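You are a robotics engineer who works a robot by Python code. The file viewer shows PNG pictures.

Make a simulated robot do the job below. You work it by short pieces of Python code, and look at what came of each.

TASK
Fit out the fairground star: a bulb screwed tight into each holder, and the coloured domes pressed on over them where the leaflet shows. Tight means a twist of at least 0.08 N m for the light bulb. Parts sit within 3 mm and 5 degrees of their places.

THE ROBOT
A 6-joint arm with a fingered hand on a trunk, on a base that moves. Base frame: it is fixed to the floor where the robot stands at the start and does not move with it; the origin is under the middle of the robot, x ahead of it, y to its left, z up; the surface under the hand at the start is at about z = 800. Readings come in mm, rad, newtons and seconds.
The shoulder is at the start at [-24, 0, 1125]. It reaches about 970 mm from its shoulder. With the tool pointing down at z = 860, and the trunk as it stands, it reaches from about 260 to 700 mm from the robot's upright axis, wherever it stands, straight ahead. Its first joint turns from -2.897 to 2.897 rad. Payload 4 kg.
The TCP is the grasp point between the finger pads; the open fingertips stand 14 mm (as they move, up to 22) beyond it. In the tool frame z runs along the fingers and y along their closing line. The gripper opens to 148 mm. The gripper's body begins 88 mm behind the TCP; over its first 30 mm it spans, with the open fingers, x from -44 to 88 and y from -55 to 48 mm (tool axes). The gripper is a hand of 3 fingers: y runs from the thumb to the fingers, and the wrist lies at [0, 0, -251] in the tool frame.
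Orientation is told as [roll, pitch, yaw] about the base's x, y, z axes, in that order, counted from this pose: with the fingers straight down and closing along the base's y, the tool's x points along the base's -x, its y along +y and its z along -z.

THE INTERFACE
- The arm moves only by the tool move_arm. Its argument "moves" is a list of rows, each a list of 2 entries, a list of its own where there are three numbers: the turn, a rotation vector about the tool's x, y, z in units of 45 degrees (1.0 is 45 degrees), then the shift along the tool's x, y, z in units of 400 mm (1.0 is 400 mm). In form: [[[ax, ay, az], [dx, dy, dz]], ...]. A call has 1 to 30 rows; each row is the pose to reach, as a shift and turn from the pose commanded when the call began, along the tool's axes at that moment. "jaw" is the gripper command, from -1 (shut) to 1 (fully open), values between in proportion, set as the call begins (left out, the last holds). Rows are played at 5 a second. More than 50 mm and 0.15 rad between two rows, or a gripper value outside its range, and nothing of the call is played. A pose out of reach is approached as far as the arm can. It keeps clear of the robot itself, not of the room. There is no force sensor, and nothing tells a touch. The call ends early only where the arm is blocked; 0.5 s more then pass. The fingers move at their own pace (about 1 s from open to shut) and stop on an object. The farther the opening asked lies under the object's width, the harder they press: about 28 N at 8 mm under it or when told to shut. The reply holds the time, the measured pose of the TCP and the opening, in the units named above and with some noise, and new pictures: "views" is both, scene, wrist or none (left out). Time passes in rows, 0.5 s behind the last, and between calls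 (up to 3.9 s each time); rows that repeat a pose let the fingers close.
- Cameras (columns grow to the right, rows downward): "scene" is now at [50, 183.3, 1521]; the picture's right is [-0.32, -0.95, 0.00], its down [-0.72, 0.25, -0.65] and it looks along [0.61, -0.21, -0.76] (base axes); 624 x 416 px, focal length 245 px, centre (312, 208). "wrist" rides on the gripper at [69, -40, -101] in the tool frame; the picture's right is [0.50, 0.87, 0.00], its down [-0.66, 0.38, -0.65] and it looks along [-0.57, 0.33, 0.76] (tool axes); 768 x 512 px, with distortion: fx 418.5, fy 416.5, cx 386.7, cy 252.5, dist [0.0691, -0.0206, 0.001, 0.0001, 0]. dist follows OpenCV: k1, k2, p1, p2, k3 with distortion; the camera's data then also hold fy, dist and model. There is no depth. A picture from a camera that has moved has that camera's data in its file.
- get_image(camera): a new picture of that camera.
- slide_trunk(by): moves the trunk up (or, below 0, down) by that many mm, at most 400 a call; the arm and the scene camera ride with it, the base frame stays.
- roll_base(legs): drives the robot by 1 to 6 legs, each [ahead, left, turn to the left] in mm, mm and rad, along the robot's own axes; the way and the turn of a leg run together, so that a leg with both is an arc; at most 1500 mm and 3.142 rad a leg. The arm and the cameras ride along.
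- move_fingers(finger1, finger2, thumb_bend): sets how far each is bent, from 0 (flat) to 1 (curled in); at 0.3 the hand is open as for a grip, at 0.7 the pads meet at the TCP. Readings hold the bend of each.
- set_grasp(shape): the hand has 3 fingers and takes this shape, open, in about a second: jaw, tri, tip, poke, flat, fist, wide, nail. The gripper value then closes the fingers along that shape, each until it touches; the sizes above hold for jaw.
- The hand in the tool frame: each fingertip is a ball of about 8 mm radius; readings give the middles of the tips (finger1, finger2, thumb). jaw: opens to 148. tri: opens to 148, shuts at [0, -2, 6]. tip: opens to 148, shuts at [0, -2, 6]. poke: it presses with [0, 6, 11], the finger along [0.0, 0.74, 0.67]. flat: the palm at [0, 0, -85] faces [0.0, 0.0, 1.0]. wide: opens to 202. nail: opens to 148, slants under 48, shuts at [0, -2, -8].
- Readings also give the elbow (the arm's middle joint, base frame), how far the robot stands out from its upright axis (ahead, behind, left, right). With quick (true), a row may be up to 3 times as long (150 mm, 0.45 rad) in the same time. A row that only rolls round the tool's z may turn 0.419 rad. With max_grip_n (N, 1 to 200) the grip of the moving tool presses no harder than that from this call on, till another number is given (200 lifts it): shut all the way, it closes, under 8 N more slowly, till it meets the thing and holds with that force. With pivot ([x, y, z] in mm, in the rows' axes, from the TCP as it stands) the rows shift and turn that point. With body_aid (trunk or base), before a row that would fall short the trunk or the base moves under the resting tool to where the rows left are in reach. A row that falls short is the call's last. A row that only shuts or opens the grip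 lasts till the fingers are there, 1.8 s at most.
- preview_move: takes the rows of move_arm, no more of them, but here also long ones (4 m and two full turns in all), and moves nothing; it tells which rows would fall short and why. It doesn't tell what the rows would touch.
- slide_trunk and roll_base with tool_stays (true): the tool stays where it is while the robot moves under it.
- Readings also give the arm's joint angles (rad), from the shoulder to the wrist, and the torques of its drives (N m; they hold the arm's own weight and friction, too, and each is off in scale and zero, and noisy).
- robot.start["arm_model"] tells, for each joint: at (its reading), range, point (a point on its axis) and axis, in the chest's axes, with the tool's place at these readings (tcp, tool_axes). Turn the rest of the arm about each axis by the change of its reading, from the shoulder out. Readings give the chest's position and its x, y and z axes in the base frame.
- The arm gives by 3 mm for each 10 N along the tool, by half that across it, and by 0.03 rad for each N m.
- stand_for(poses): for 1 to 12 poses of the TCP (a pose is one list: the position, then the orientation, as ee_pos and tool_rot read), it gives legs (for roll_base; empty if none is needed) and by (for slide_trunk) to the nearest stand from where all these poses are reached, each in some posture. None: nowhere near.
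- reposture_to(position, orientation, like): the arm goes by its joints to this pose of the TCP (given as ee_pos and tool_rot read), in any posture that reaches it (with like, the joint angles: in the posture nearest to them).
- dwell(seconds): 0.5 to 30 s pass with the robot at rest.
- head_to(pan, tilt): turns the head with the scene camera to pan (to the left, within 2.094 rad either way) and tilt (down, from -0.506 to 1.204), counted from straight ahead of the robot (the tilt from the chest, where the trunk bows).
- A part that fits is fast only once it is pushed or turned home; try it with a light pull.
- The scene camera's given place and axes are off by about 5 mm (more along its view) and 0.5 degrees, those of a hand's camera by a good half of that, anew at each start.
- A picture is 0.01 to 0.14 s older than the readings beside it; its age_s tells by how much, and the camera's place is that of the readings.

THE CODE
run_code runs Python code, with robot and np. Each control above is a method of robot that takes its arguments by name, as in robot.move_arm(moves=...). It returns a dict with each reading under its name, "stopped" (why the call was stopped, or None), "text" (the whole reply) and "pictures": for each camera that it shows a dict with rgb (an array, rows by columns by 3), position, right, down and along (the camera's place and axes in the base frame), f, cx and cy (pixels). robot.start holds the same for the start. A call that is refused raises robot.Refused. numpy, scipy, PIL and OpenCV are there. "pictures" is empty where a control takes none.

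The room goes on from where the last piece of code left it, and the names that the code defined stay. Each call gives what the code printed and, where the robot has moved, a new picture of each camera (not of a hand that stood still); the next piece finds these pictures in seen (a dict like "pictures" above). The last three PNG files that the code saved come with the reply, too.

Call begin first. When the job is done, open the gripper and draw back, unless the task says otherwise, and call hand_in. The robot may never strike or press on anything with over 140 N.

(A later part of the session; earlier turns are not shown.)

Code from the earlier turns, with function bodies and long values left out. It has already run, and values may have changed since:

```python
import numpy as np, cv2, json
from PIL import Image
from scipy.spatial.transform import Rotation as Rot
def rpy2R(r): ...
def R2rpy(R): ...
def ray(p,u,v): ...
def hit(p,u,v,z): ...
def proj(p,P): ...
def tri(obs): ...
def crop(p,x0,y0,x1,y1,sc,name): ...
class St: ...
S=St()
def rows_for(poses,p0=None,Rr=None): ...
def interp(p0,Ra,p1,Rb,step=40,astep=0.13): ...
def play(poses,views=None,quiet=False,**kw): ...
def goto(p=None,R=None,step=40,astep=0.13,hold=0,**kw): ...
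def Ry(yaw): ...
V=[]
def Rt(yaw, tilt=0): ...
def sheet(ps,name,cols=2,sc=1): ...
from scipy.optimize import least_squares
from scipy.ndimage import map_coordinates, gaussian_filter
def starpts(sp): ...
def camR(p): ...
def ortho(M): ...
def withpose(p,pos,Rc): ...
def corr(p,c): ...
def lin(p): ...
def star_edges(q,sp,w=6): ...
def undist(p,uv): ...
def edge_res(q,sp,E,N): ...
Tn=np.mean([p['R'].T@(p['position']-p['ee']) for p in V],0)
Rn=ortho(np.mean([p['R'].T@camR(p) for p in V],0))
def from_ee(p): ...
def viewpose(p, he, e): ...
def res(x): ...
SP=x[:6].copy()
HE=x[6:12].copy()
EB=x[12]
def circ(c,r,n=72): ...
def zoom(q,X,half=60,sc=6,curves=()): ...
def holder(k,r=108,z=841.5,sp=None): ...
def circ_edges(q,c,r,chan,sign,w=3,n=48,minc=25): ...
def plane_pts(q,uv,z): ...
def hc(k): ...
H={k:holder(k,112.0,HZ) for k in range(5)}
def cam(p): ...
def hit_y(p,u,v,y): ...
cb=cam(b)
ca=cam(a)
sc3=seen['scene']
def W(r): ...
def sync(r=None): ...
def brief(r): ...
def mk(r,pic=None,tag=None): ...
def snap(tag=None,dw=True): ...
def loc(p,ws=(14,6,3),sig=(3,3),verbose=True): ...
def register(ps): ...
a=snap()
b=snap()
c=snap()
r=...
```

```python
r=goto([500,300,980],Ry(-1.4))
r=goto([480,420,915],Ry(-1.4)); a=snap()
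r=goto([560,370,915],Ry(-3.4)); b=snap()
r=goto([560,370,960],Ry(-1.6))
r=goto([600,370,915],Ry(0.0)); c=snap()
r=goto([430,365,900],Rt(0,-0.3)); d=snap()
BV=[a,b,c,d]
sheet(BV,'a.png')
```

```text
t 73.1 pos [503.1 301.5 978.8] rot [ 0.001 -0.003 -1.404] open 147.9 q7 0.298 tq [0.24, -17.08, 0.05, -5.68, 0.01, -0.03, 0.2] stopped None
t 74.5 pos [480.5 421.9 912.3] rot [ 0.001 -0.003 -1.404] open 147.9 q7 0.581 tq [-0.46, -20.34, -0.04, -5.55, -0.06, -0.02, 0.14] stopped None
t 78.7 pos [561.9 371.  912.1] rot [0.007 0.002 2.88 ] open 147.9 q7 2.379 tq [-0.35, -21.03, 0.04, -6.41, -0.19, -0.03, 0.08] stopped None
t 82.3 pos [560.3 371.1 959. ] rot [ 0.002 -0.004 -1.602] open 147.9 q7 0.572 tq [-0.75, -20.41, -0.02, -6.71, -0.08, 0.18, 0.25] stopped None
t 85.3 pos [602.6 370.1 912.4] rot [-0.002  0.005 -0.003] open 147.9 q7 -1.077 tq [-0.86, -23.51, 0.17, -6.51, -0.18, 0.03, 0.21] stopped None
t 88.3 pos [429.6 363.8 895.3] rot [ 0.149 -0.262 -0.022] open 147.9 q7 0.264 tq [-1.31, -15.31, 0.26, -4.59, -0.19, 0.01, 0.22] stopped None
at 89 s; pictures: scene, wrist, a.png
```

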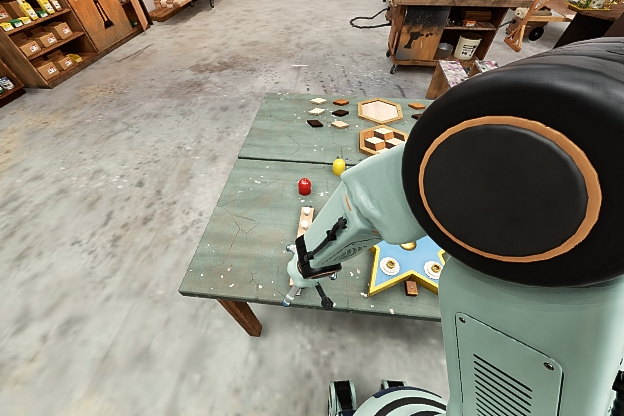

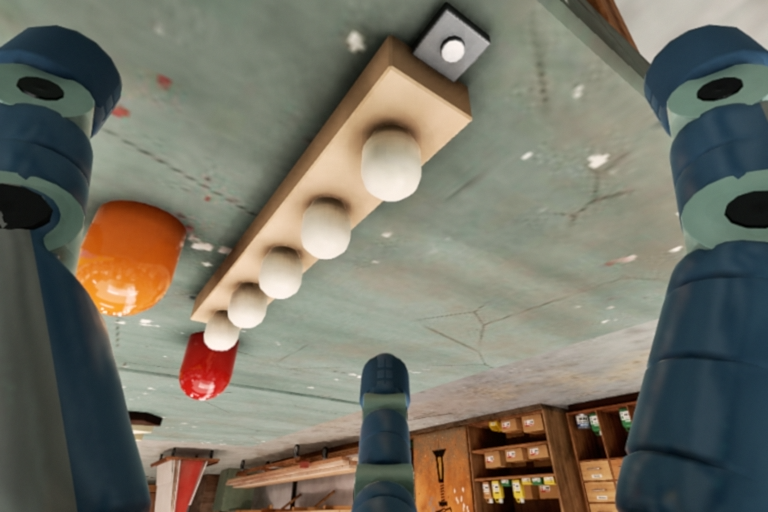

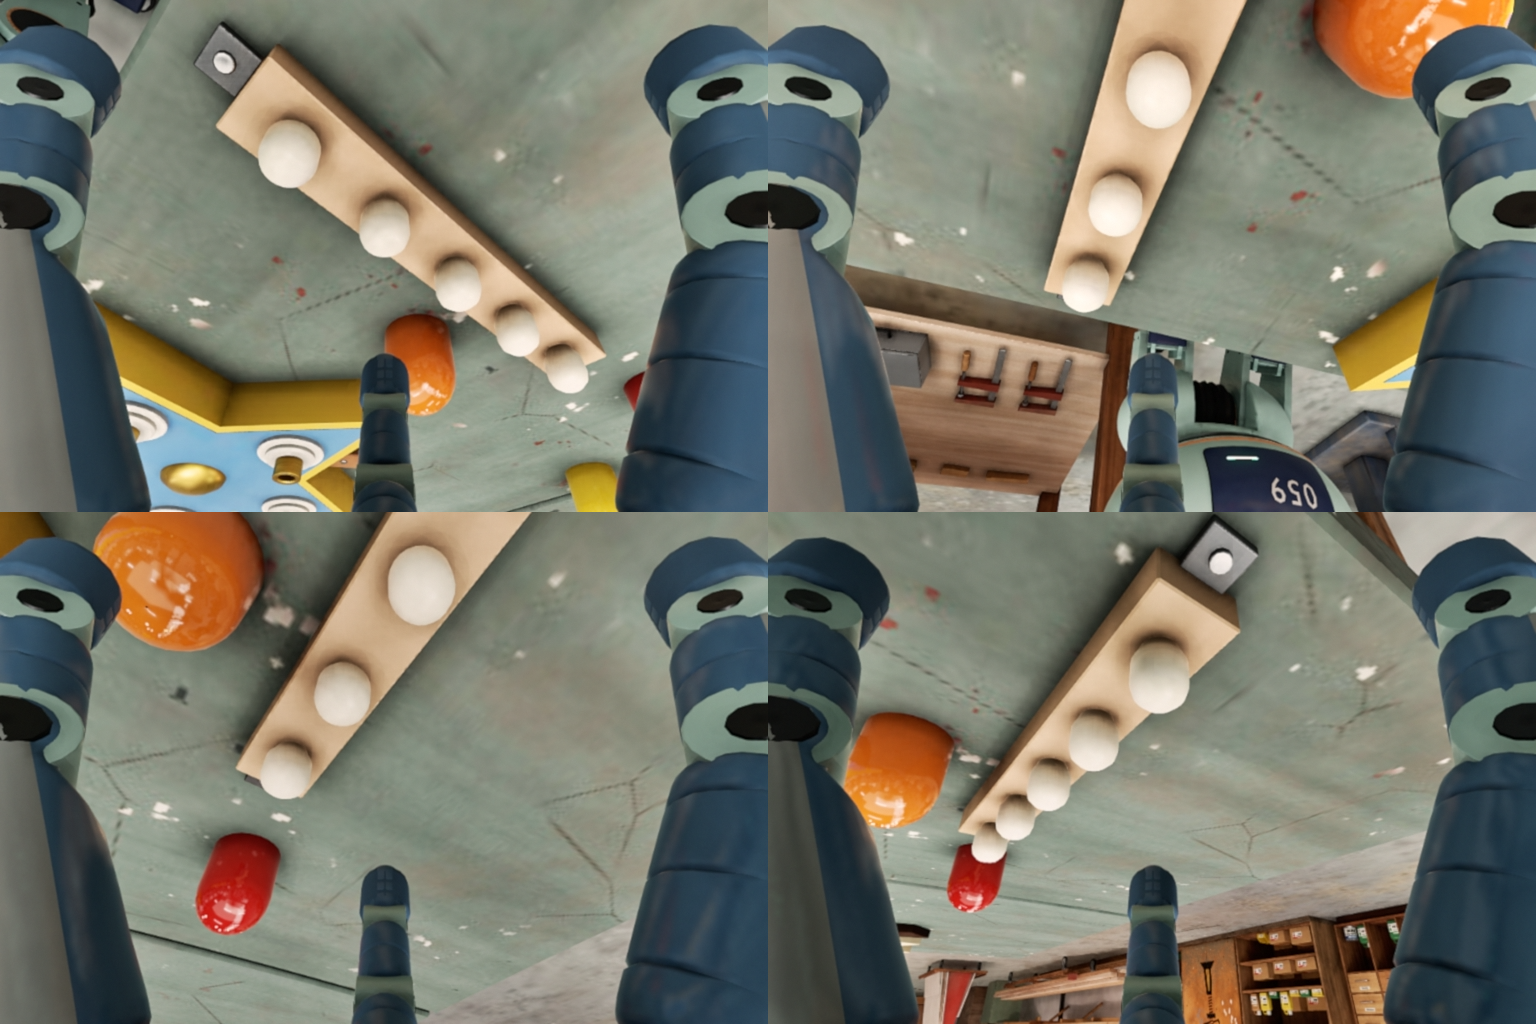

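```python
print(S.last['joint angles'])
r=goto([520,370,940],Ry(0),step=15,astep=0.05); print(r['joint angles'])
QB=[cam(p) for p in BV]
cent={0:[(0,289,153),(1,318,284),(3,391,164)],1:[(0,385,228),(1,347,205),(3,326,229)],2:[(0,458,284),(1,390,90),(2,421,73),(3,281,273)],3:[(0,518,330),(2,342,182),(3,247,306)],4:[(0,566,369),(2,287,259),(3,221,332)]}
B={}
for k,l in cent.items():
    B[k],e=tri([(QB[i],u,v) for i,u,v in l]); print(k,B[k],e)
print(tri([(QB[0],273,45),(QB[3],470,121)]),tri([(QB[0],217,126),(QB[3],391,66)]))
sheet([zoom(QB[3],B[0],60,6),zoom(QB[0],B[0],60,6),zoom(QB[3],B[1],60,6),zoom(QB[0],B[3],60,6)],'a.png')
```

```text
[-0.623, 0.332, 0.0, 2.361, -1.23, 0.119, 0.258]
t 90.7 pos [521.2 370.5 934.4] rot [ 0.    -0.002  0.   ] open 147.9 q7 -0.983 tq [-0.75, -18.85, 0.21, -6.23, -0.08, 0.09, 0.15] stopped None
[-0.513, 0.469, 0.0, 1.819, -0.098, 0.738, -0.983]
0 [456.703 382.875 837.603] [array([0.5, 1.6]), array([-0.,  0.]), array([ 1.4, -1. ])]
1 [516.853 377.68  838.188] [array([-0.4,  0.9]), array([ 0.4, -0.5]), array([ 1.2, -0.2])]
2 [576.741 372.256 837.931] [array([-0.6,  1.3]), array([ 0. , -1.1]), array([ 0.1, -0.4]), array([ 1.2, -0.4])]
3 [638.289 366.738 837.261] [array([-0.3,  1.4]), array([-0.4,  0.5]), array([ 1.4, -1. ])]
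4 [696.817 361.219 838.748] [array([-0.1,  1.6]), array([-1.,  0.]), array([ 1.8, -1. ])]
(array([430.552, 410.238, 819.332]), [array([3.1, 7.6]), array([ 6.4, -3.3])]) (array([425.864, 364.595, 821.705]), [array([0.5, 1.1]), array([ 1.1, -0.8])])
at 91 s; pictures: scene, wrist, a.png
```

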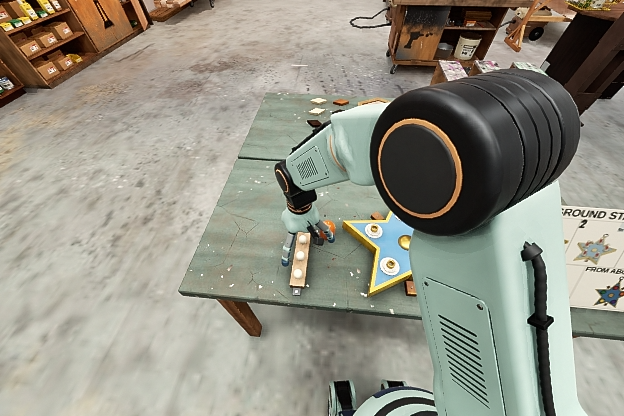

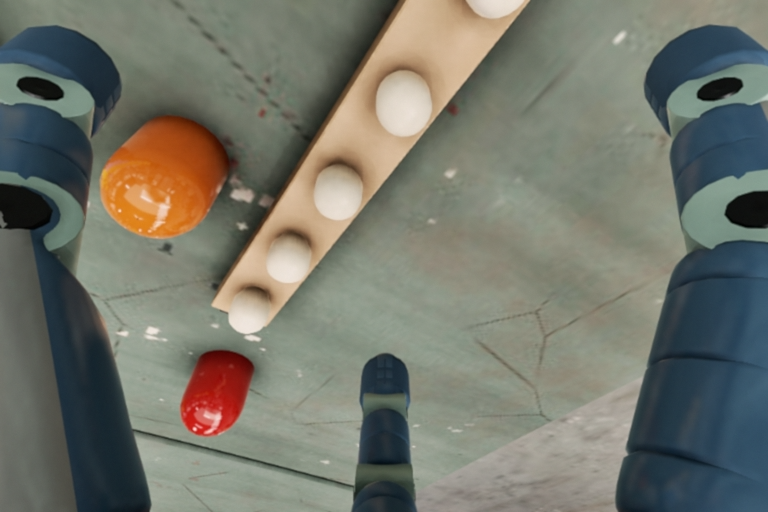

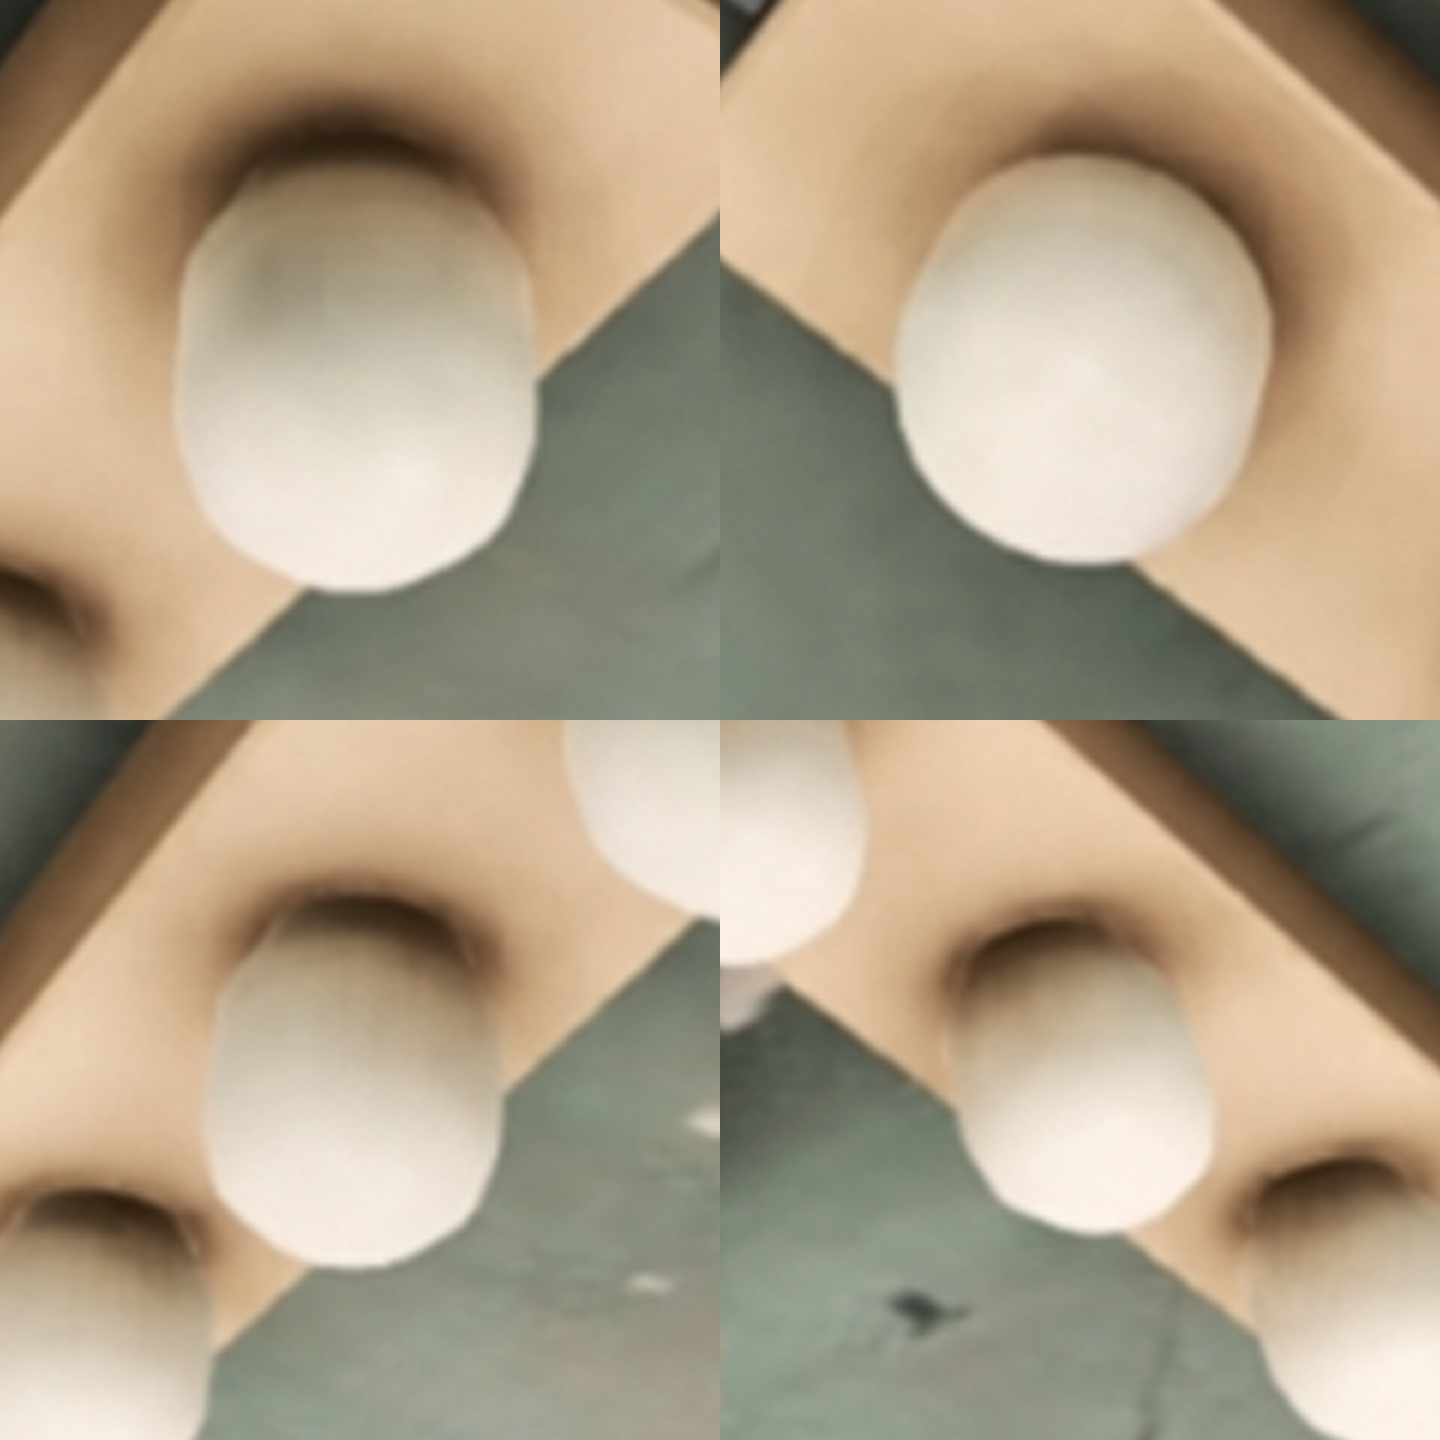

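```python
from scipy.spatial import ConvexHull
def solid(c,prof,n=48,R=np.eye(3)):
    return np.vstack([circ([0,0,z],r,n) for z,r in prof])@R.T+np.array(c)
def sil(q,P,n=90):
    u=proj(q,P); h=u[ConvexHull(u).vertices]; h=np.vstack([h,h[:1]])
    L=np.r_[0,np.cumsum(np.linalg.norm(np.diff(h,axis=0),axis=1))]; t=np.linspace(0,L[-1],n,endpoint=False)
    return np.c_[np.interp(t,L,h[:,0]),np.interp(t,L,h[:,1])]
def sil_edges(q,P,chan,sign,w=3,minc=6,n=90):
    ch=gaussian_filter(lin(q)@np.array(chan,float),0.6); A=sil(q,P,n); T=np.roll(A,-1,0)-np.roll(A,1,0); c=A.mean(0); out=[]
    for a,t in zip(A,T):
        nn=np.array([-t[1],t[0]]); nn/=np.linalg.norm(nn)
        if nn@(a-c)<0: nn=-nn
        if not(6<a[0]<762 and 6<a[1]<506): continue
        ts=np.arange(-w,w+.01,0.25); pts=a+ts[:,None]*nn
        v=map_coordinates(ch,[pts[:,1],pts[:,0]],order=3,mode='nearest',prefilter=False); g=np.gradient(v)*4
        g=np.abs(g) if sign==0 else g*sign
        i=np.argmax(g)
        if i==0 or i==len(g)-1 or g[i]<minc: continue
        d=0.5*(g[i-1]-g[i+1])/(g[i-1]-2*g[i]+g[i+1]); out.append(a+(ts[i]+0.25*d)*nn)
    return np.array(out).reshape(-1,2)
def sil_res(q,P,E):
    eq=ConvexHull(proj(q,P)).equations
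    return (E@eq[:,:2].T+eq[:,2]).max(1)
def zoom2(q,X,half=60,sc=6,pts=(),cols=((255,0,0),(0,0,255),(0,200,0))):
    u=proj(q,X)[0]; x0,y0=int(u[0]-half),int(u[1]-half)
    M=np.array([[sc,0,-x0*sc+(sc-1)/2],[0,sc,-y0*sc+(sc-1)/2]],float)
    im=cv2.warpAffine(q['rgb'],M,(2*half*sc,2*half*sc),flags=cv2.INTER_CUBIC)
    for j,C in enumerate(pts):
        for a in C:
            b=M@np.r_[a,1]; cv2.circle(im,(int(round(b[0])),int(round(b[1]))),2,cols[j%len(cols)],-1)
    return im
def bprof(y): return [(y[0],y[1]),(y[2],y[3]),(y[4],y[3]),(y[5],y[6]),(y[7],y[8]),(y[9],0.5)]
y=np.array([823,8.5,830,13,841,847,10.5,851,5.5,852.]); XY=np.array([B[k][:2] for k in range(5)])
pairs=[(k,i) for k,l in cent.items() for i,u,v in l if not(i==3 and k>1)]
dv=np.zeros((4,3))
def qd(i,dv): return withpose(QB[i],QB[i]['position']+dv[i],camR(QB[i]))
for it in range(3):
    EE=[sil_edges(qd(i,dv),solid([*XY[k],0],bprof(y)),[0,0,1],-1,w=3.5 if it==0 else 2,minc=7) for k,i in pairs]
    def res(z):
        yy=z[:10];xy=z[10:20].reshape(5,2);d=z[20:].reshape(4,3)
        return np.concatenate([sil_res(qd(i,d),solid([*xy[k],0],bprof(yy)),E) for (k,i),E in zip(pairs,EE)]+[(yy-y)*0.3,d.ravel()*2])
    o=least_squares(res,np.r_[y,XY.ravel(),dv.ravel()],loss='soft_l1',f_scale=0.3,diff_step=1e-5,max_nfev=25)
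    y=o.x[:10];XY=o.x[10:20].reshape(5,2);dv=o.x[20:].reshape(4,3)
print(y,XY,dv,np.median(np.abs(o.fun)))
sheet([zoom2(qd(i,dv),B[k],50,6,[sil(qd(i,dv),solid([*XY[k],0],bprof(y))),EE[pairs.index((k,i))]]) for k,i in [(0,3),(0,0),(1,3),(3,0)]],'a.png')
```

```text
[827.1     6.612 831.243  12.98  843.385 848.544  11.441 852.428   7.617 852.   ] [[456.914 383.189]
 [516.748 377.707]
 [576.518 372.205]
 [636.401 366.686]
 [696.318 361.248]] [[ 0.456 -0.262  0.362]
 [ 0.132  0.06  -0.136]
 [-0.832 -0.083  0.115]
 [-0.118  0.865 -0.329]] 0.10935262331545914
at 91 s; pictures: a.png
```

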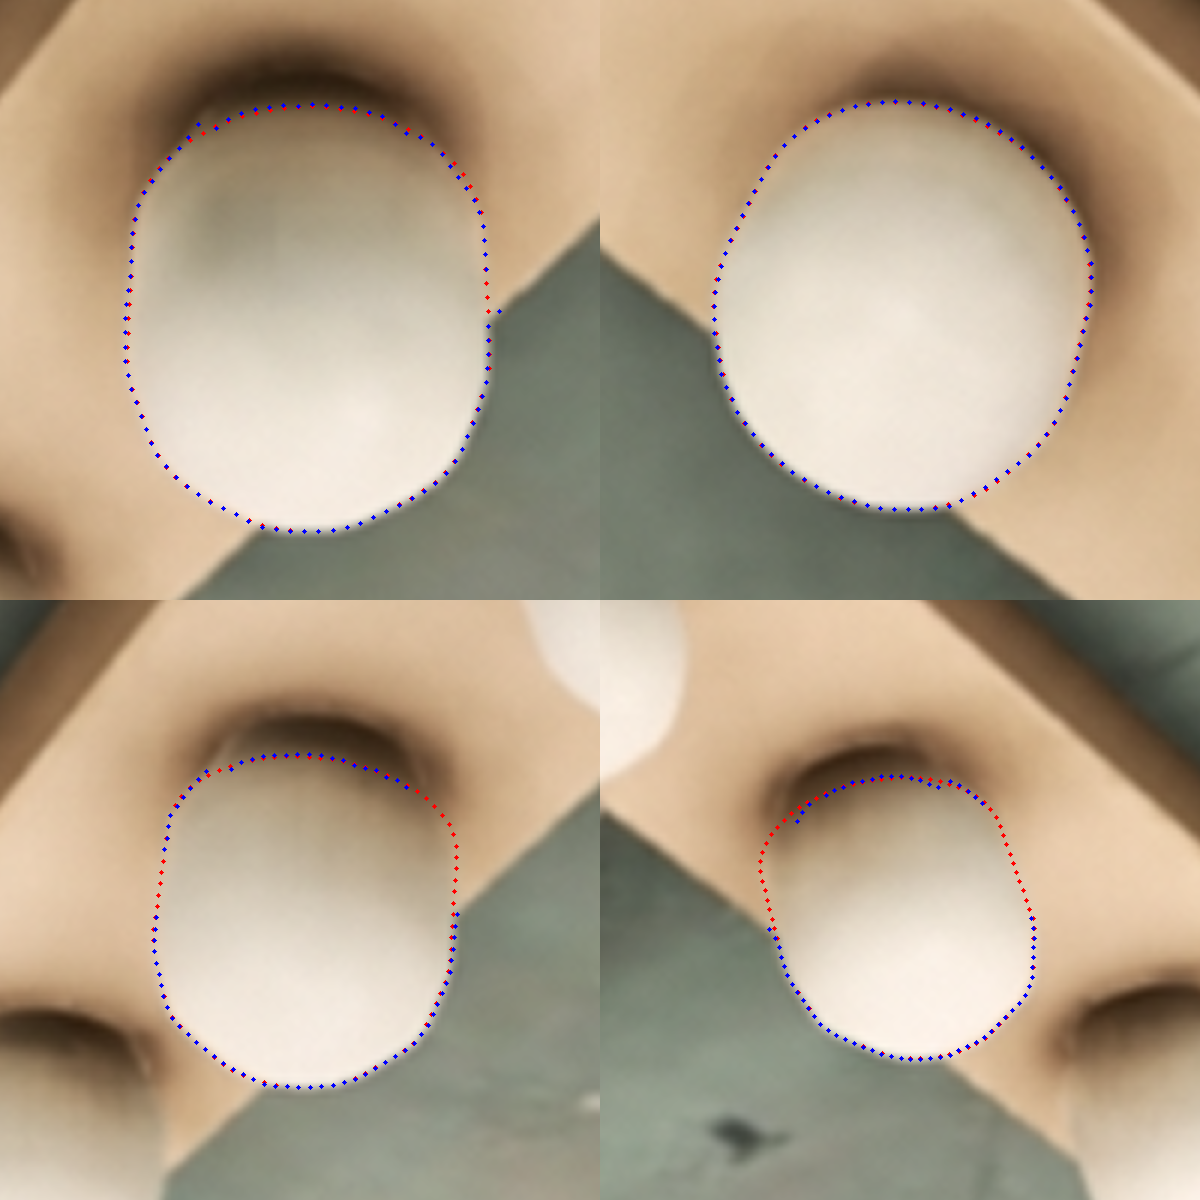

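```python
BXY=XY.copy(); BY=y.copy()
sync()
r=goto([457,383,930],Ry(0))
r=robot.set_grasp(shape='tri'); S.last=r; print(r['opening'],r['fingertips'],r['bend'])
ims=[]
for j in (0.0,-0.4,-0.62,-0.8):
    r=goto(hold=3,jaw=j,views='wrist',quiet=True); print(j,r['opening'],r['fingertips'],r['bend'],W(r)[0]); ims.append(r['pictures']['wrist'])
sheet(ims,'a.png')
```

```text
t 91.5 pos [456.4 382.2 933.8] rot [-0.002 -0.004  0.   ] open 147.9 q7 -0.857 tq [-0.44, -16.24, 0.46, -5.51, -0.06, 0.09, 0.21] stopped None
147.9 [[71.0, 41.1, 6.5], [-71.1, 41.5, 5.4], [-0.3, -81.9, 5.8]] [0.3, 0.3, 0.3]
0.0 73.4 [[38.9, 23.0, 6.1], [-38.5, 23.3, 6.3], [-0.1, -44.4, 6.1]] [0.5, 0.5, 0.5] [456.702 382.315 933.681]
-0.4 44.1 [[25.9, 14.8, 5.7], [-26.5, 15.0, 5.8], [-0.5, -29.6, 6.1]] [0.58, 0.58, 0.58] [456.702 382.315 933.681]
-0.62 27.9 [[19.2, 11.3, 6.3], [-19.3, 12.0, 5.9], [-0.1, -21.8, 5.4]] [0.62, 0.62, 0.62] [456.802 382.315 933.681]
-0.8 15.3 [[12.6, 7.4, 6.1], [-13.4, 7.0, 6.6], [0.2, -15.0, 5.8]] [0.66, 0.66, 0.66] [456.702 382.315 933.681]
at 99 s; pictures: scene, wrist, a.png
```

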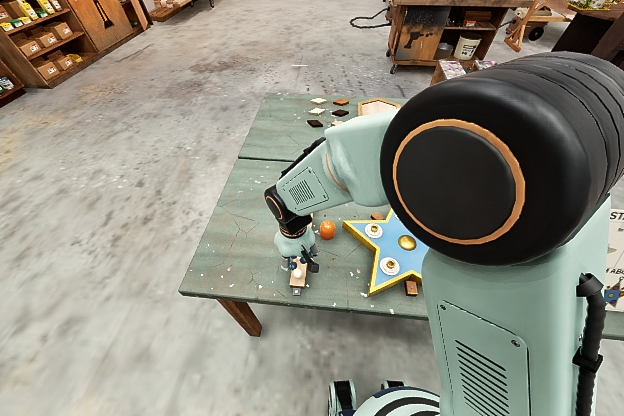

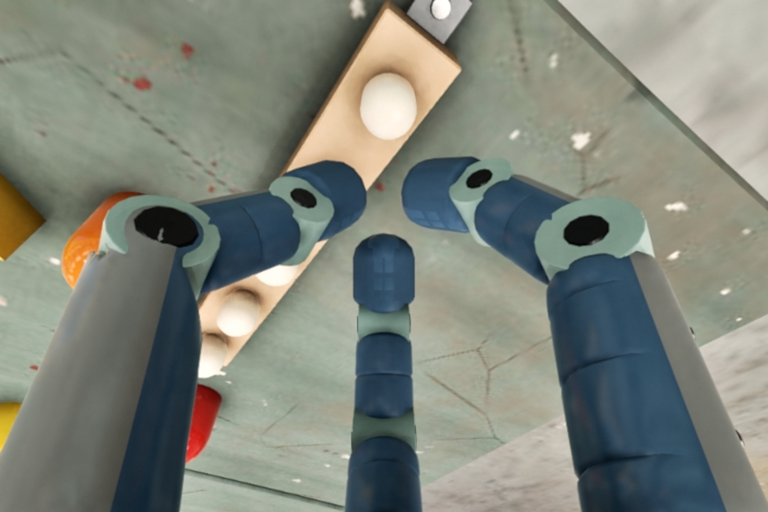

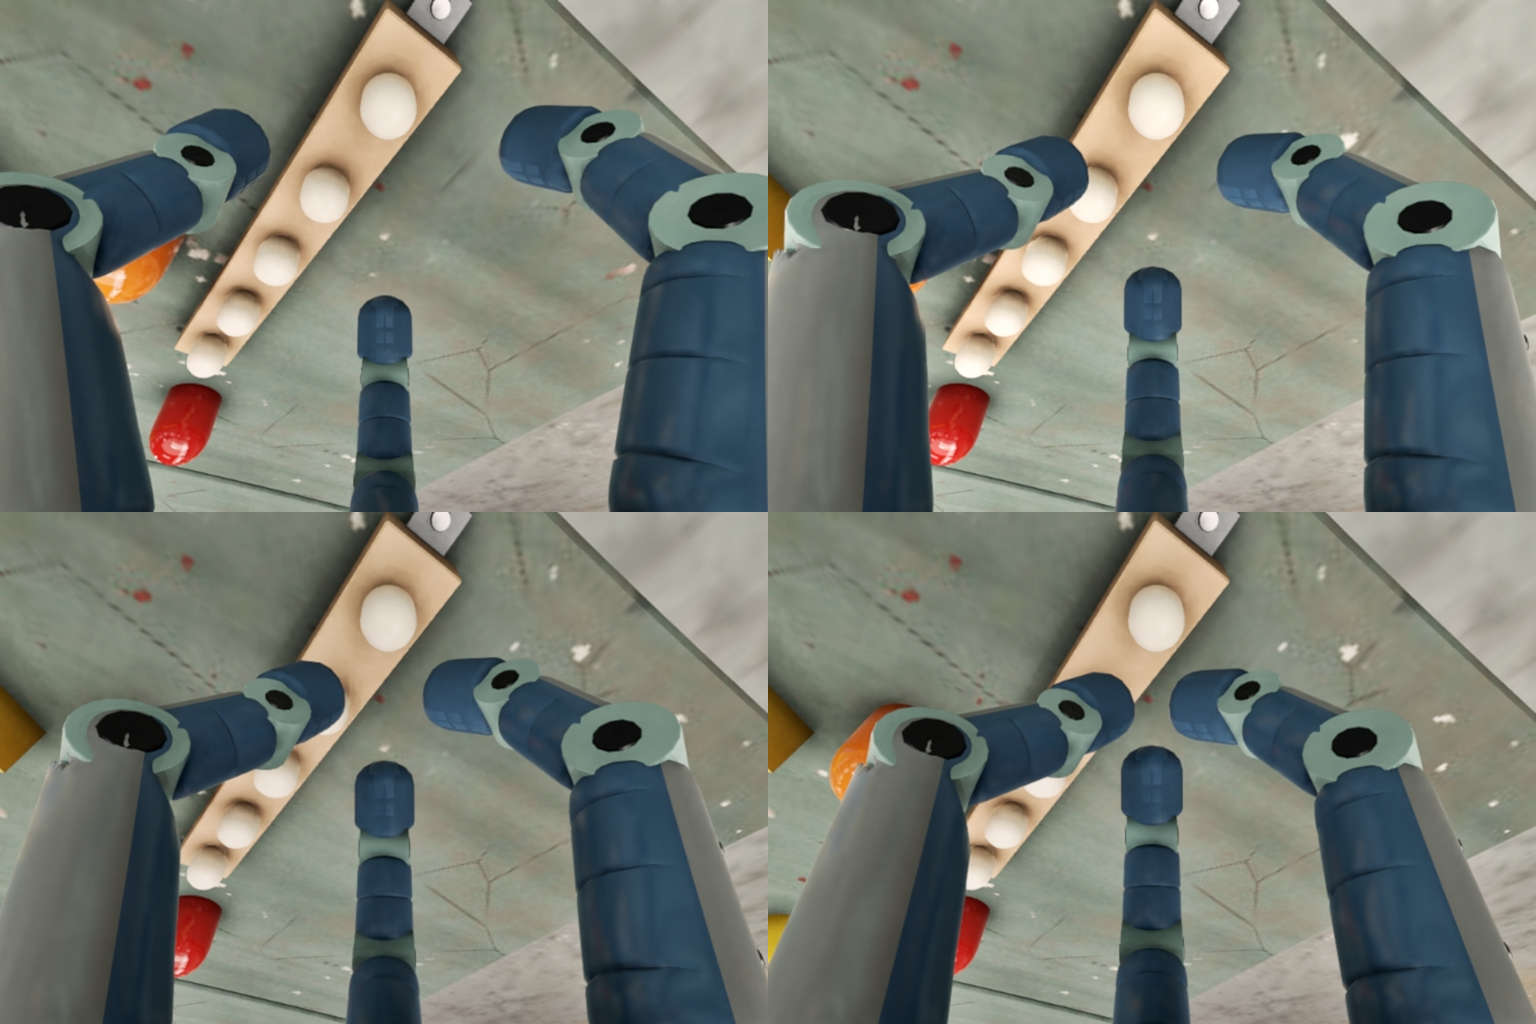

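```python
import time
def torq(n=8):
    T=[]
    for i in range(n):
        r=robot.dwell(seconds=0.5); S.last=r; T.append(r['joint torques'])
    T=np.array(T); return T.mean(0),T.std(0)
t0=time.time()
sync()
goto(R=Ry(-0.4),jaw=-0.4,quiet=True); print(torq(12))
goto(R=Ry(0.0),quiet=True); print(torq(12))
goto(R=Ry(1.0),quiet=True); print(torq(12))
goto(R=Ry(0.9),quiet=True); print(torq(12))
print(time.time()-t0); brief(S.last)
```

```text
(array([ -0.766, -17.685,   0.025,  -5.651,  -0.096,   0.048,   0.211]), array([0.23 , 0.218, 0.183, 0.205, 0.05 , 0.046, 0.034]))
(array([ -0.682, -17.474,  -0.068,  -5.505,  -0.09 ,   0.052,   0.213]), array([0.226, 0.343, 0.224, 0.2  , 0.032, 0.034, 0.037]))
(array([ -0.646, -17.489,   0.077,  -5.578,  -0.12 ,  -0.003,   0.188]), array([0.157, 0.276, 0.255, 0.152, 0.044, 0.038, 0.042]))
(array([ -0.795, -17.485,   0.006,  -5.617,  -0.12 ,   0.035,   0.19 ]), array([0.222, 0.198, 0.252, 0.241, 0.047, 0.038, 0.024]))
18.87930703163147
t 128.2 pos [457.3 382.3 932.2] rot [-0.002  0.     0.899] open 45.3 q7 -1.763 tq [-1.0, -17.83, 0.14, -5.73, -0.05, 0.04, 0.13] stopped None
at 128 s; pictures: scene, wrist
```

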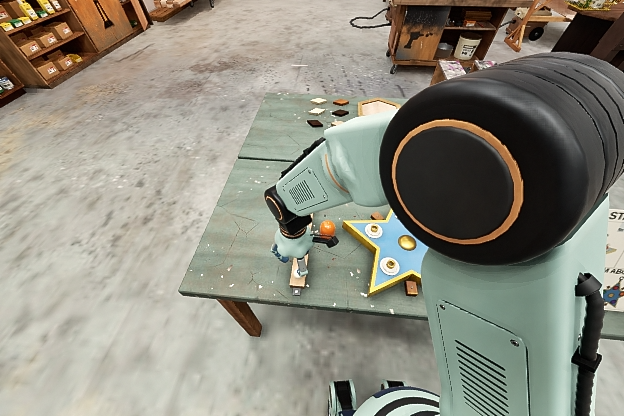

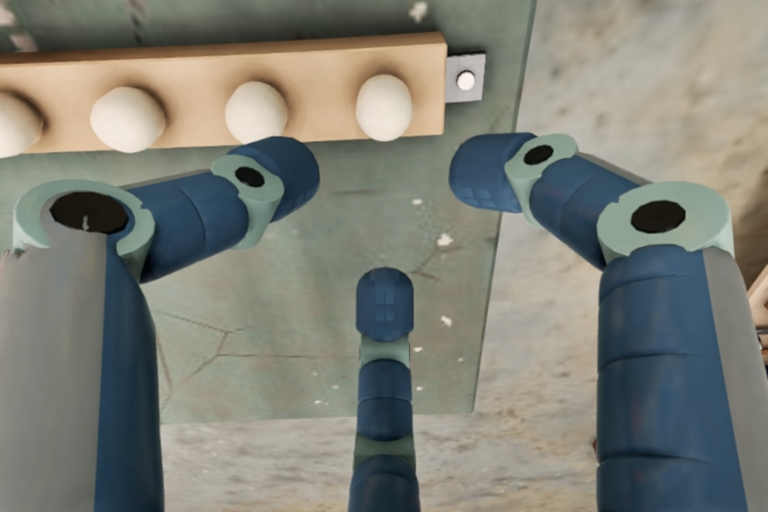

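```python
def fine(p,R=None,tol=0.6,rtol=0.005,n=4,gain=1.0,verbose=True,**kw):
    p=np.array(p,float); R=S.R.copy() if R is None else R
    for i in range(n):
        pm,Rm=W(S.last); d=p-pm; a=Rot.from_matrix(Rm.T@R).as_rotvec()
        if np.linalg.norm(d)<tol and np.linalg.norm(a)<rtol: break
        sync(); goto(pm+d*gain,Rm@Rot.from_rotvec(a*gain).as_matrix(),quiet=True,**kw)
    pm,Rm=W(S.last)
    if verbose: print('fine',i,'err',(pm-p).round(1),R2rpy(Rm).round(3))
    S.p,S.R=p,R
BPROF=[(-6.05,12.98),(6.05,12.98),(11.2,11.44),(15.1,7.6)]
def toolcam(p): return corr(withpose(p,Tn,Rn),HE)
def fit_bulb(q,c0,R=np.eye(3),ws=(8,4,2),fixz=None,show=None):
    c=np.array(c0,float)
    for w in ws:
        E=sil_edges(q,solid(c,BPROF,R=R),[0.2,0.3,0.5],-1,w=w,minc=6,n=120)
        pr=(lambda c:[(c[2]-fixz)*5]) if fixz is not None else (lambda c:[])
        o=least_squares(lambda c:np.r_[sil_res(q,solid(c,BPROF,R=R),E),pr(c)],c,loss='cauchy',f_scale=0.4 if w<3 else 1.0); c=o.x
    if show: Image.fromarray(zoom2(q,c,100,4,[sil(q,solid(c,BPROF,R=R)),E])).save(show)
    return c,int((np.abs(o.fun)<0.6).sum())
sync(); goto([*BXY[0],880],Ry(0)); fine([*BXY[0],870],Ry(0))
p=snap(); print(fit_bulb(cam(p),[*BXY[0],837.3],fixz=837.3))
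sync(); goto([*BXY[0],846],Ry(0),step=8); fine([*BXY[0],843.3],Ry(0))
p=snap(); print(fit_bulb(cam(p),[*BXY[0],837.3],show='a.png'),p['ee'])
```

```text
t 130.1 pos [457.4 383.9 880. ] rot [-0.001  0.005 -0.003] open 45.3 q7 -0.843 tq [-0.35, -18.84, 0.08, -4.94, -0.09, -0.05, 0.24] stopped None
fine 3 err [ 1.4  0.2 -0.8] [-0.002  0.007  0.   ]
(array([457.396, 382.671, 837.277]), 117)
t 133.8 pos [453.4 384.  844.9] rot [-0.002 -0.002 -0.001] open 45.3 q7 -0.812 tq [-1.34, -19.43, -0.23, -4.01, -0.16, -0.01, 0.19] stopped None
fine 3 err [-1.5  1.2 -0.7] [-0.006 -0.005  0.   ]
(array([456.021, 382.686, 837.688]), 116) [455.399 384.313 842.581]
at 137 s; pictures: scene, wrist, a.png
```

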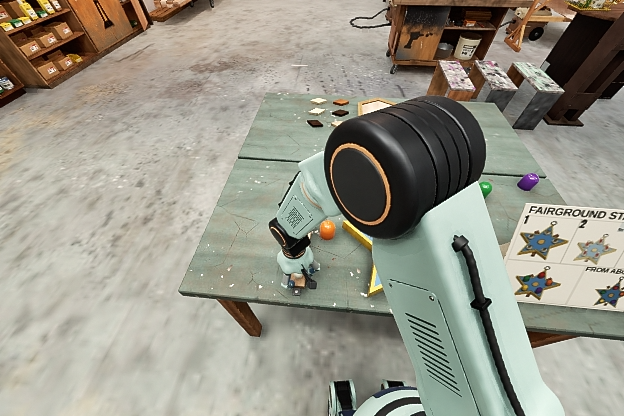

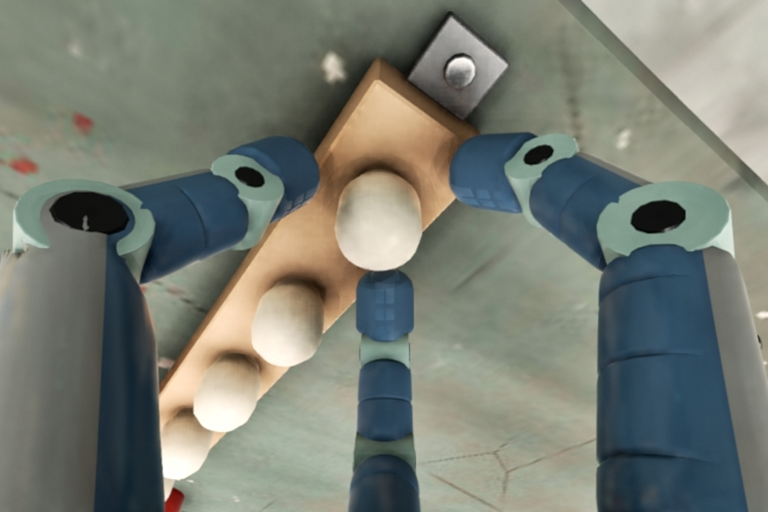

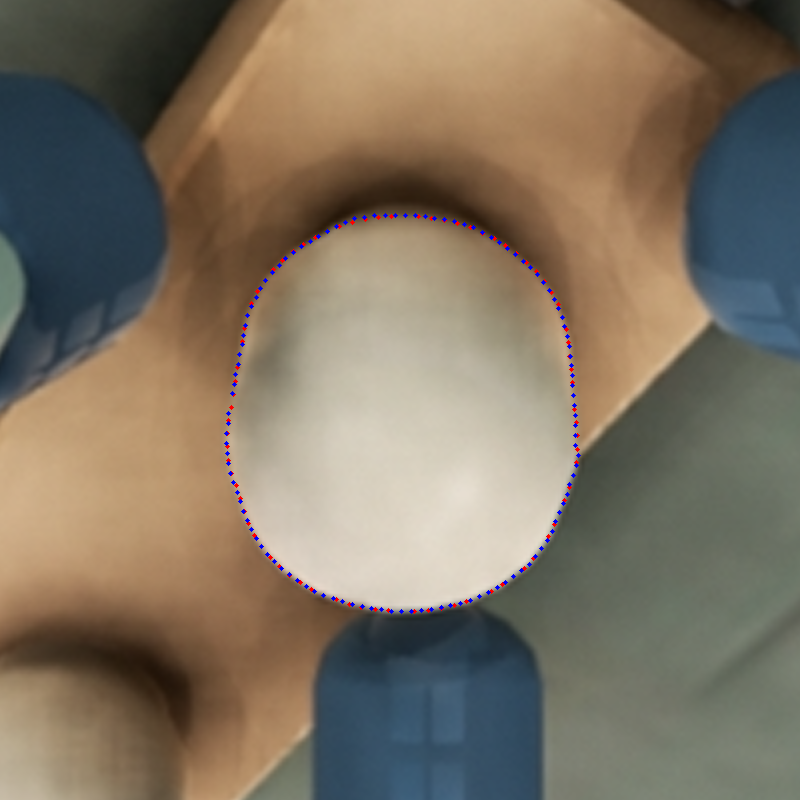

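```python
def shift(d,**kw):
    # relative world shift from the commanded pose
    sync(); return goto(S.p+np.array(d,float),quiet=True,**kw)
def fine(p,tol=0.5,n=6,gain=0.8,verbose=True,**kw):
    p=np.array(p,float); log=[]
    for i in range(n):
        d=p-W(S.last)[0]; log.append((-d).round(1).tolist())
        if np.linalg.norm(d)<tol: break
        shift(d*gain,**kw)
    sync()
    if verbose: print('fine',log,'err',(S.p-p).round(1),R2rpy(S.R).round(3))
for i in range(5):
    p=snap(dw=False); c,n=fit_bulb(toolcam(p),[0,0,6]); print(c,n,p['ee'])
    d=p['R']@(c-[0,0,6])
    if np.linalg.norm(d)<0.5: break
    shift(d*0.8)
```

```text
[ 0.872 -2.211 -0.048] 61 [455.399 384.313 842.581]
[-0.091  0.944  5.397] 61 [454.503 381.312 847.881]
[ 0.928 -0.083  6.419] 65 [455.9   383.814 849.081]
[ 0.983 -0.094  5.337] 66 [455.701 382.814 847.781]
[-1.056 -0.288  5.333] 63 [455.402 381.813 848.281]
at 139 s; pictures: scene, wrist
```

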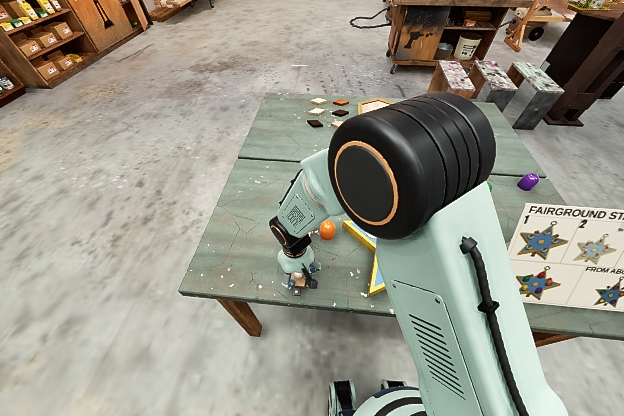

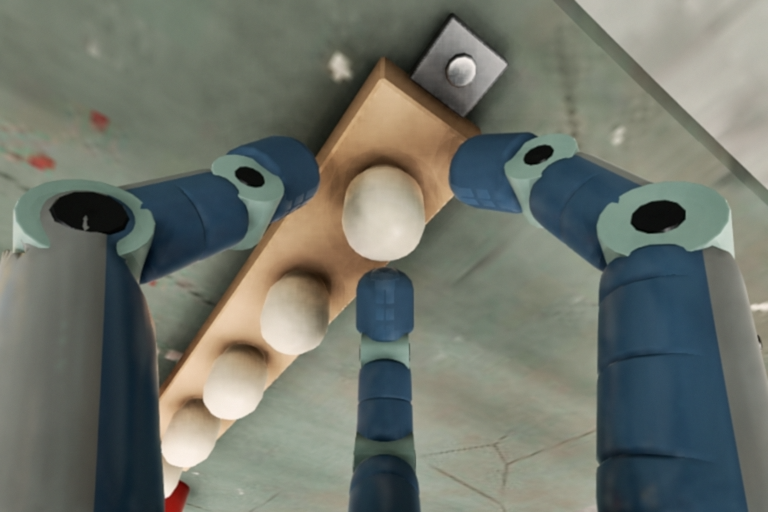

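```python
FL=np.diag([1.,-1,-1])
def bulb_in_tool(p,c0=(0,0,6),**kw): return fit_bulb(toolcam(p),c0,R=FL,**kw)
def centre_on_bulb(n=8,tol=0.6,zt=6,gain=0.7):
    for i in range(n):
        p=snap(dw=False); c,m=bulb_in_tool(p); print(c.round(2),m,p['ee'].round(1))
        e=c-[0,0,zt]
        if m<60: print('poor fit'); return c
        if np.linalg.norm(e[:2])<tol and abs(e[2])<1.0: break
        shift(p['R']@e*gain)
    return c
centre_on_bulb()
```

```text
[-1.39  0.53 11.24] 119 [455.1 381.3 849.6]
[-1.26  0.51  8.15] 117 [455.  382.2 845.2]
[ 0.26 -0.31  6.65] 116 [456.7 383.1 843.9]
at 141 s; pictures: scene, wrist
```

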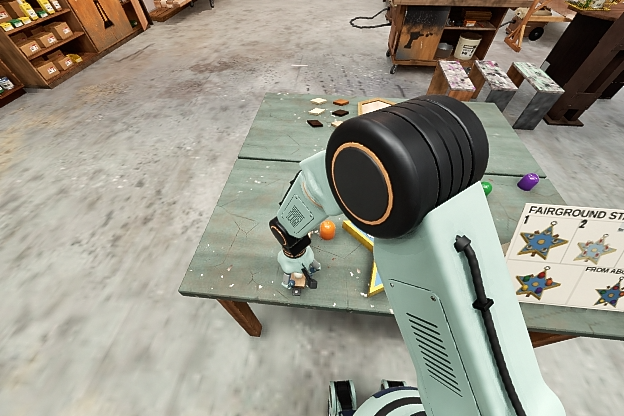

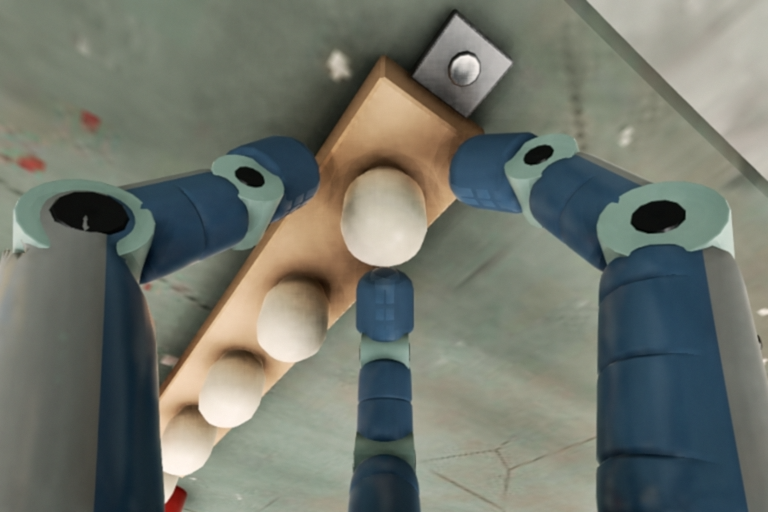

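```python
def stay(n=1,**kw):
    r=robot.move_arm(moves=[[[0,0,0],[0,0,0]]]*n,**kw); S.last=r; return r
r=stay(3,jaw=-0.58,max_grip_n=6); print(r['opening'],r['fingertips'])
r=stay(8,jaw=-1,max_grip_n=6); print(r['text'])
p0=snap(); print(bulb_in_tool(p0))
sync(); r=goto(S.p+[0,0,24],step=3); p1=snap(); print(bulb_in_tool(p1),S.last['fingertips'])
sync(); r=goto(S.p+[0,0,40],step=8); p2=snap(); print(bulb_in_tool(p2),S.last['fingertips'])
sheet([zoom2(toolcam(p),[0,0,10],110,3) for p in (p0,p1,p2)],'a.png',3)
```

```text
30.6 [[20.4, 11.0, 6.2], [-20.5, 10.8, 6.2], [-0.2, -23.2, 6.9]]
clock: 144.1
ee_pos: [457.8, 384.8, 843.6]
tool_rot: [-0.006, -0.007, 0.0]
opening: 22.8
shape: tri
bend: [0.64, 0.64, 0.64]
fingertips: [[16.1, 9.1, 5.7], [-16.2, 9.0, 5.8], [0.5, -18.2, 5.1]]
joint angles: [-0.599, 0.581, 0.0, 2.004, -0.188, 0.452, -0.803]
joint torques: [-0.72, -19.36, -0.06, -4.42, -0.12, 0.03, 0.15]
elbow: [318.7, 266.9, 1386.8]
joints allow a turn about the tool's z of: [3.84, -2.094]
trunk travel left (down, up): [-275.0, 42.0]
robot x, y, heading: [109.2, 132.9, 0.003]
stands out: [408.0, 278.0, 335.0, 260.0]
chest position: [55.2, 128.8, 1129.5]
chest axes: [[0.9912, 0.005, -0.1322], [-0.005, 1.0, 0.0], [0.1322, 0.0007, 0.9912]]
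head pan, tilt: [-0.002, 0.899]
(array([ 0.507, -0.011,  5.481]), 82)
t 146.7 pos [457.4 384.1 868.4] rot [-0.005 -0.007  0.003] open 23.1 q7 -0.817 tq [-0.73, -18.31, 0.2, -4.93, -0.07, 0.14, 0.1] stopped None
(array([ 1.748, -0.866,  4.017]), 65) [[16.0, 8.5, 5.3], [-16.2, 9.0, 5.8], [0.5, -18.2, 5.1]]
t 148.5 pos [457.8 383.7 907. ] rot [-0.006 -0.007  0.001] open 23.2 q7 -0.836 tq [-0.37, -18.24, 0.14, -5.77, -0.07, 0.12, 0.13] stopped None
(array([ 1.485, -0.861,  4.148]), 61) [[16.0, 8.5, 5.3], [-16.7, 9.0, 5.6], [0.5, -18.2, 5.1]]
at 149 s; pictures: scene, wrist, a.png
```

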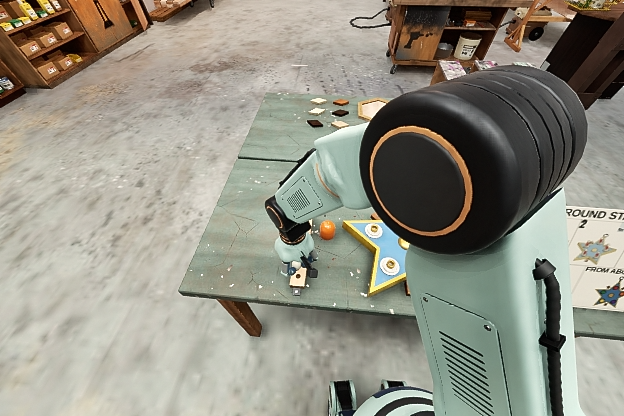

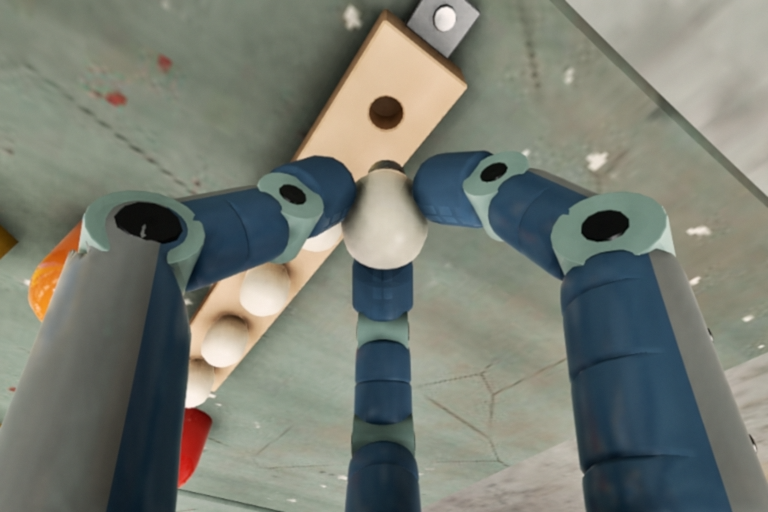

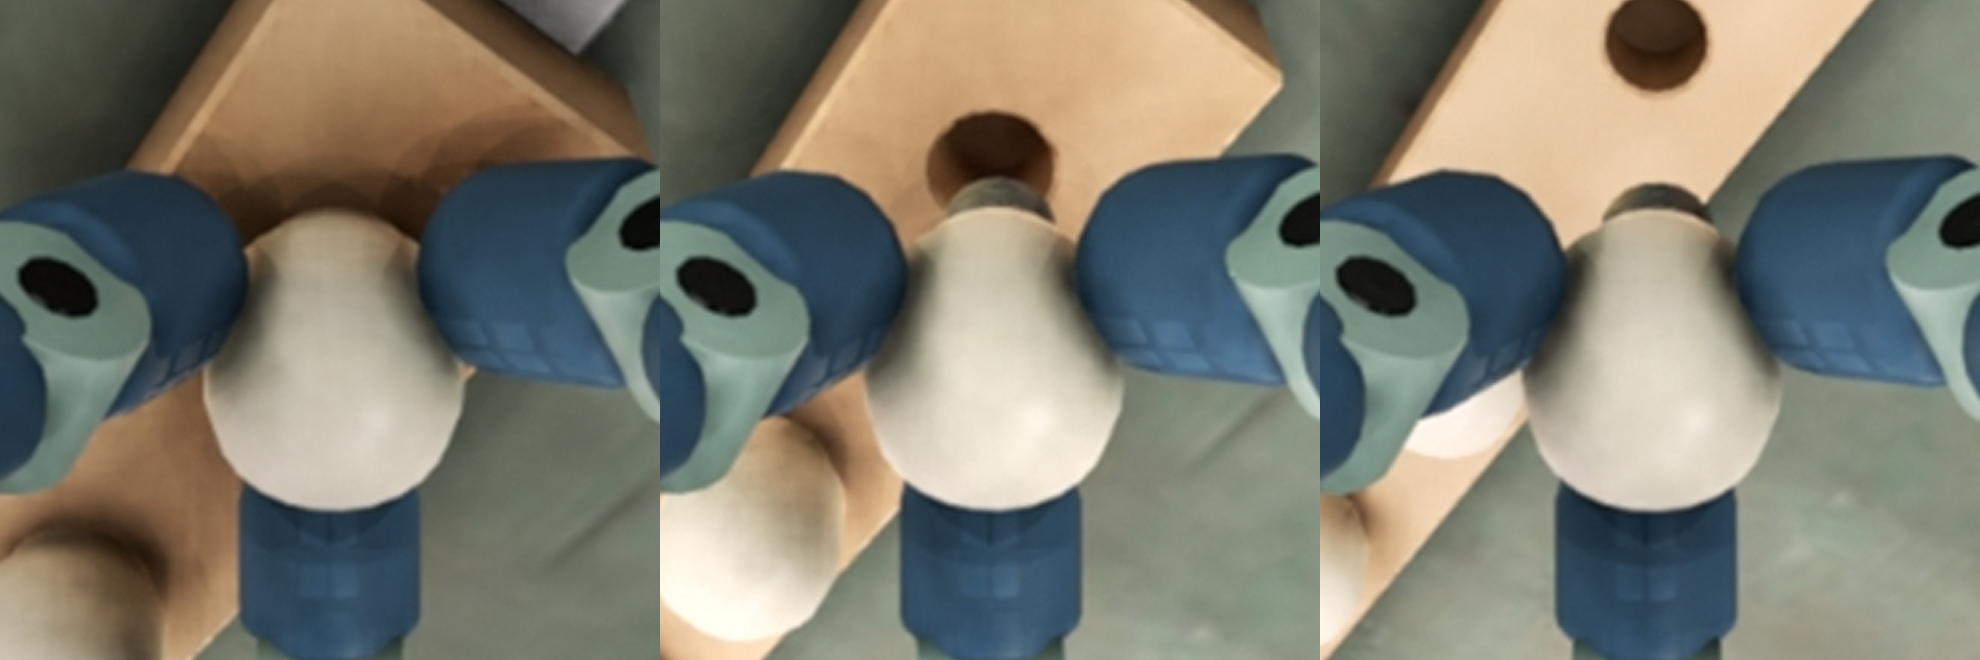

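```python
def fit_held(p,c0=(0.3,0,5.6),ws=(5,3,2),show=None):
    q=toolcam(p); c=np.array(c0,float)
    for w in ws:
        E=sil_edges(q,solid(c,BPROF,R=FL),[0.4,0.3,0.3],-1,w=w,minc=6,n=160)
        u=proj(q,c)[0]; d=E-u
        keep=(d[:,1]>18)|((d[:,1]<-25)&(np.abs(d[:,0])<13)); E=E[keep]
        o=least_squares(lambda c:np.r_[sil_res(q,solid(c,BPROF,R=FL),E),(c[2]-c0[2])*0.3],c,loss='cauchy',f_scale=0.4 if w<3 else 1.0); c=o.x
    if show: Image.fromarray(zoom2(q,c,100,4,[sil(q,solid(c,BPROF,R=FL)),E])).save(show)
    return c,int((np.abs(o.fun)<0.6).sum())
for p in (p0,p1,p2): print(fit_held(p))
sync(); goto([470,300,950],Ry(0.3)); goto([*H[2][:2],950],Ry(0.9))
sync(); goto([*H[2][:2],912],Ry(0.9),step=10); fine([*H[2][:2],910])
p=snap(); loc(p); print(fit_held(p,show='a.png'))
```

```text
(array([ 0.601, -0.067,  5.365]), 79)
(array([ 1.931, -0.958,  3.792]), 76)
(array([ 1.602, -0.897,  4.017]), 72)
t 150.0 pos [469.  298.4 951. ] rot [ 0.004 -0.001  0.295] open 23.2 q7 -1.375 tq [-1.06, -16.6, 0.19, -5.54, -0.06, 0.11, 0.23] stopped None
t 151.6 pos [477.5 106.3 950.9] rot [0.005 0.    0.899] open 23.6 q7 -2.543 tq [0.24, -15.36, 0.11, -5.46, -0.16, -0.04, 0.21] stopped None
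t 152.9 pos [483.8 105.1 913.1] rot [-0.001 -0.     0.899] open 23.6 q7 -2.545 tq [0.1, -16.39, -0.28, -4.91, -0.13, 0.04, 0.21] stopped None
fine [[3.0, -0.7, 3.1], [0.4, -1.0, 0.1], [0.4, 0.5, -0.0], [0.3, 0.5, -0.0], [-0.4, -1.0, -1.1], [-0.1, 1.9, 0.3]] err [ 0.5 -1.2  0.6] [-0.002 -0.002  0.899]
loc [-0.737  0.024 -0.897 -0.302  0.197 -0.398] n 20 edges [1, 4] res 0.05
(array([ 2.208, -0.956,  3.481]), 61)
at 156 s; pictures: scene, wrist, a.png
```

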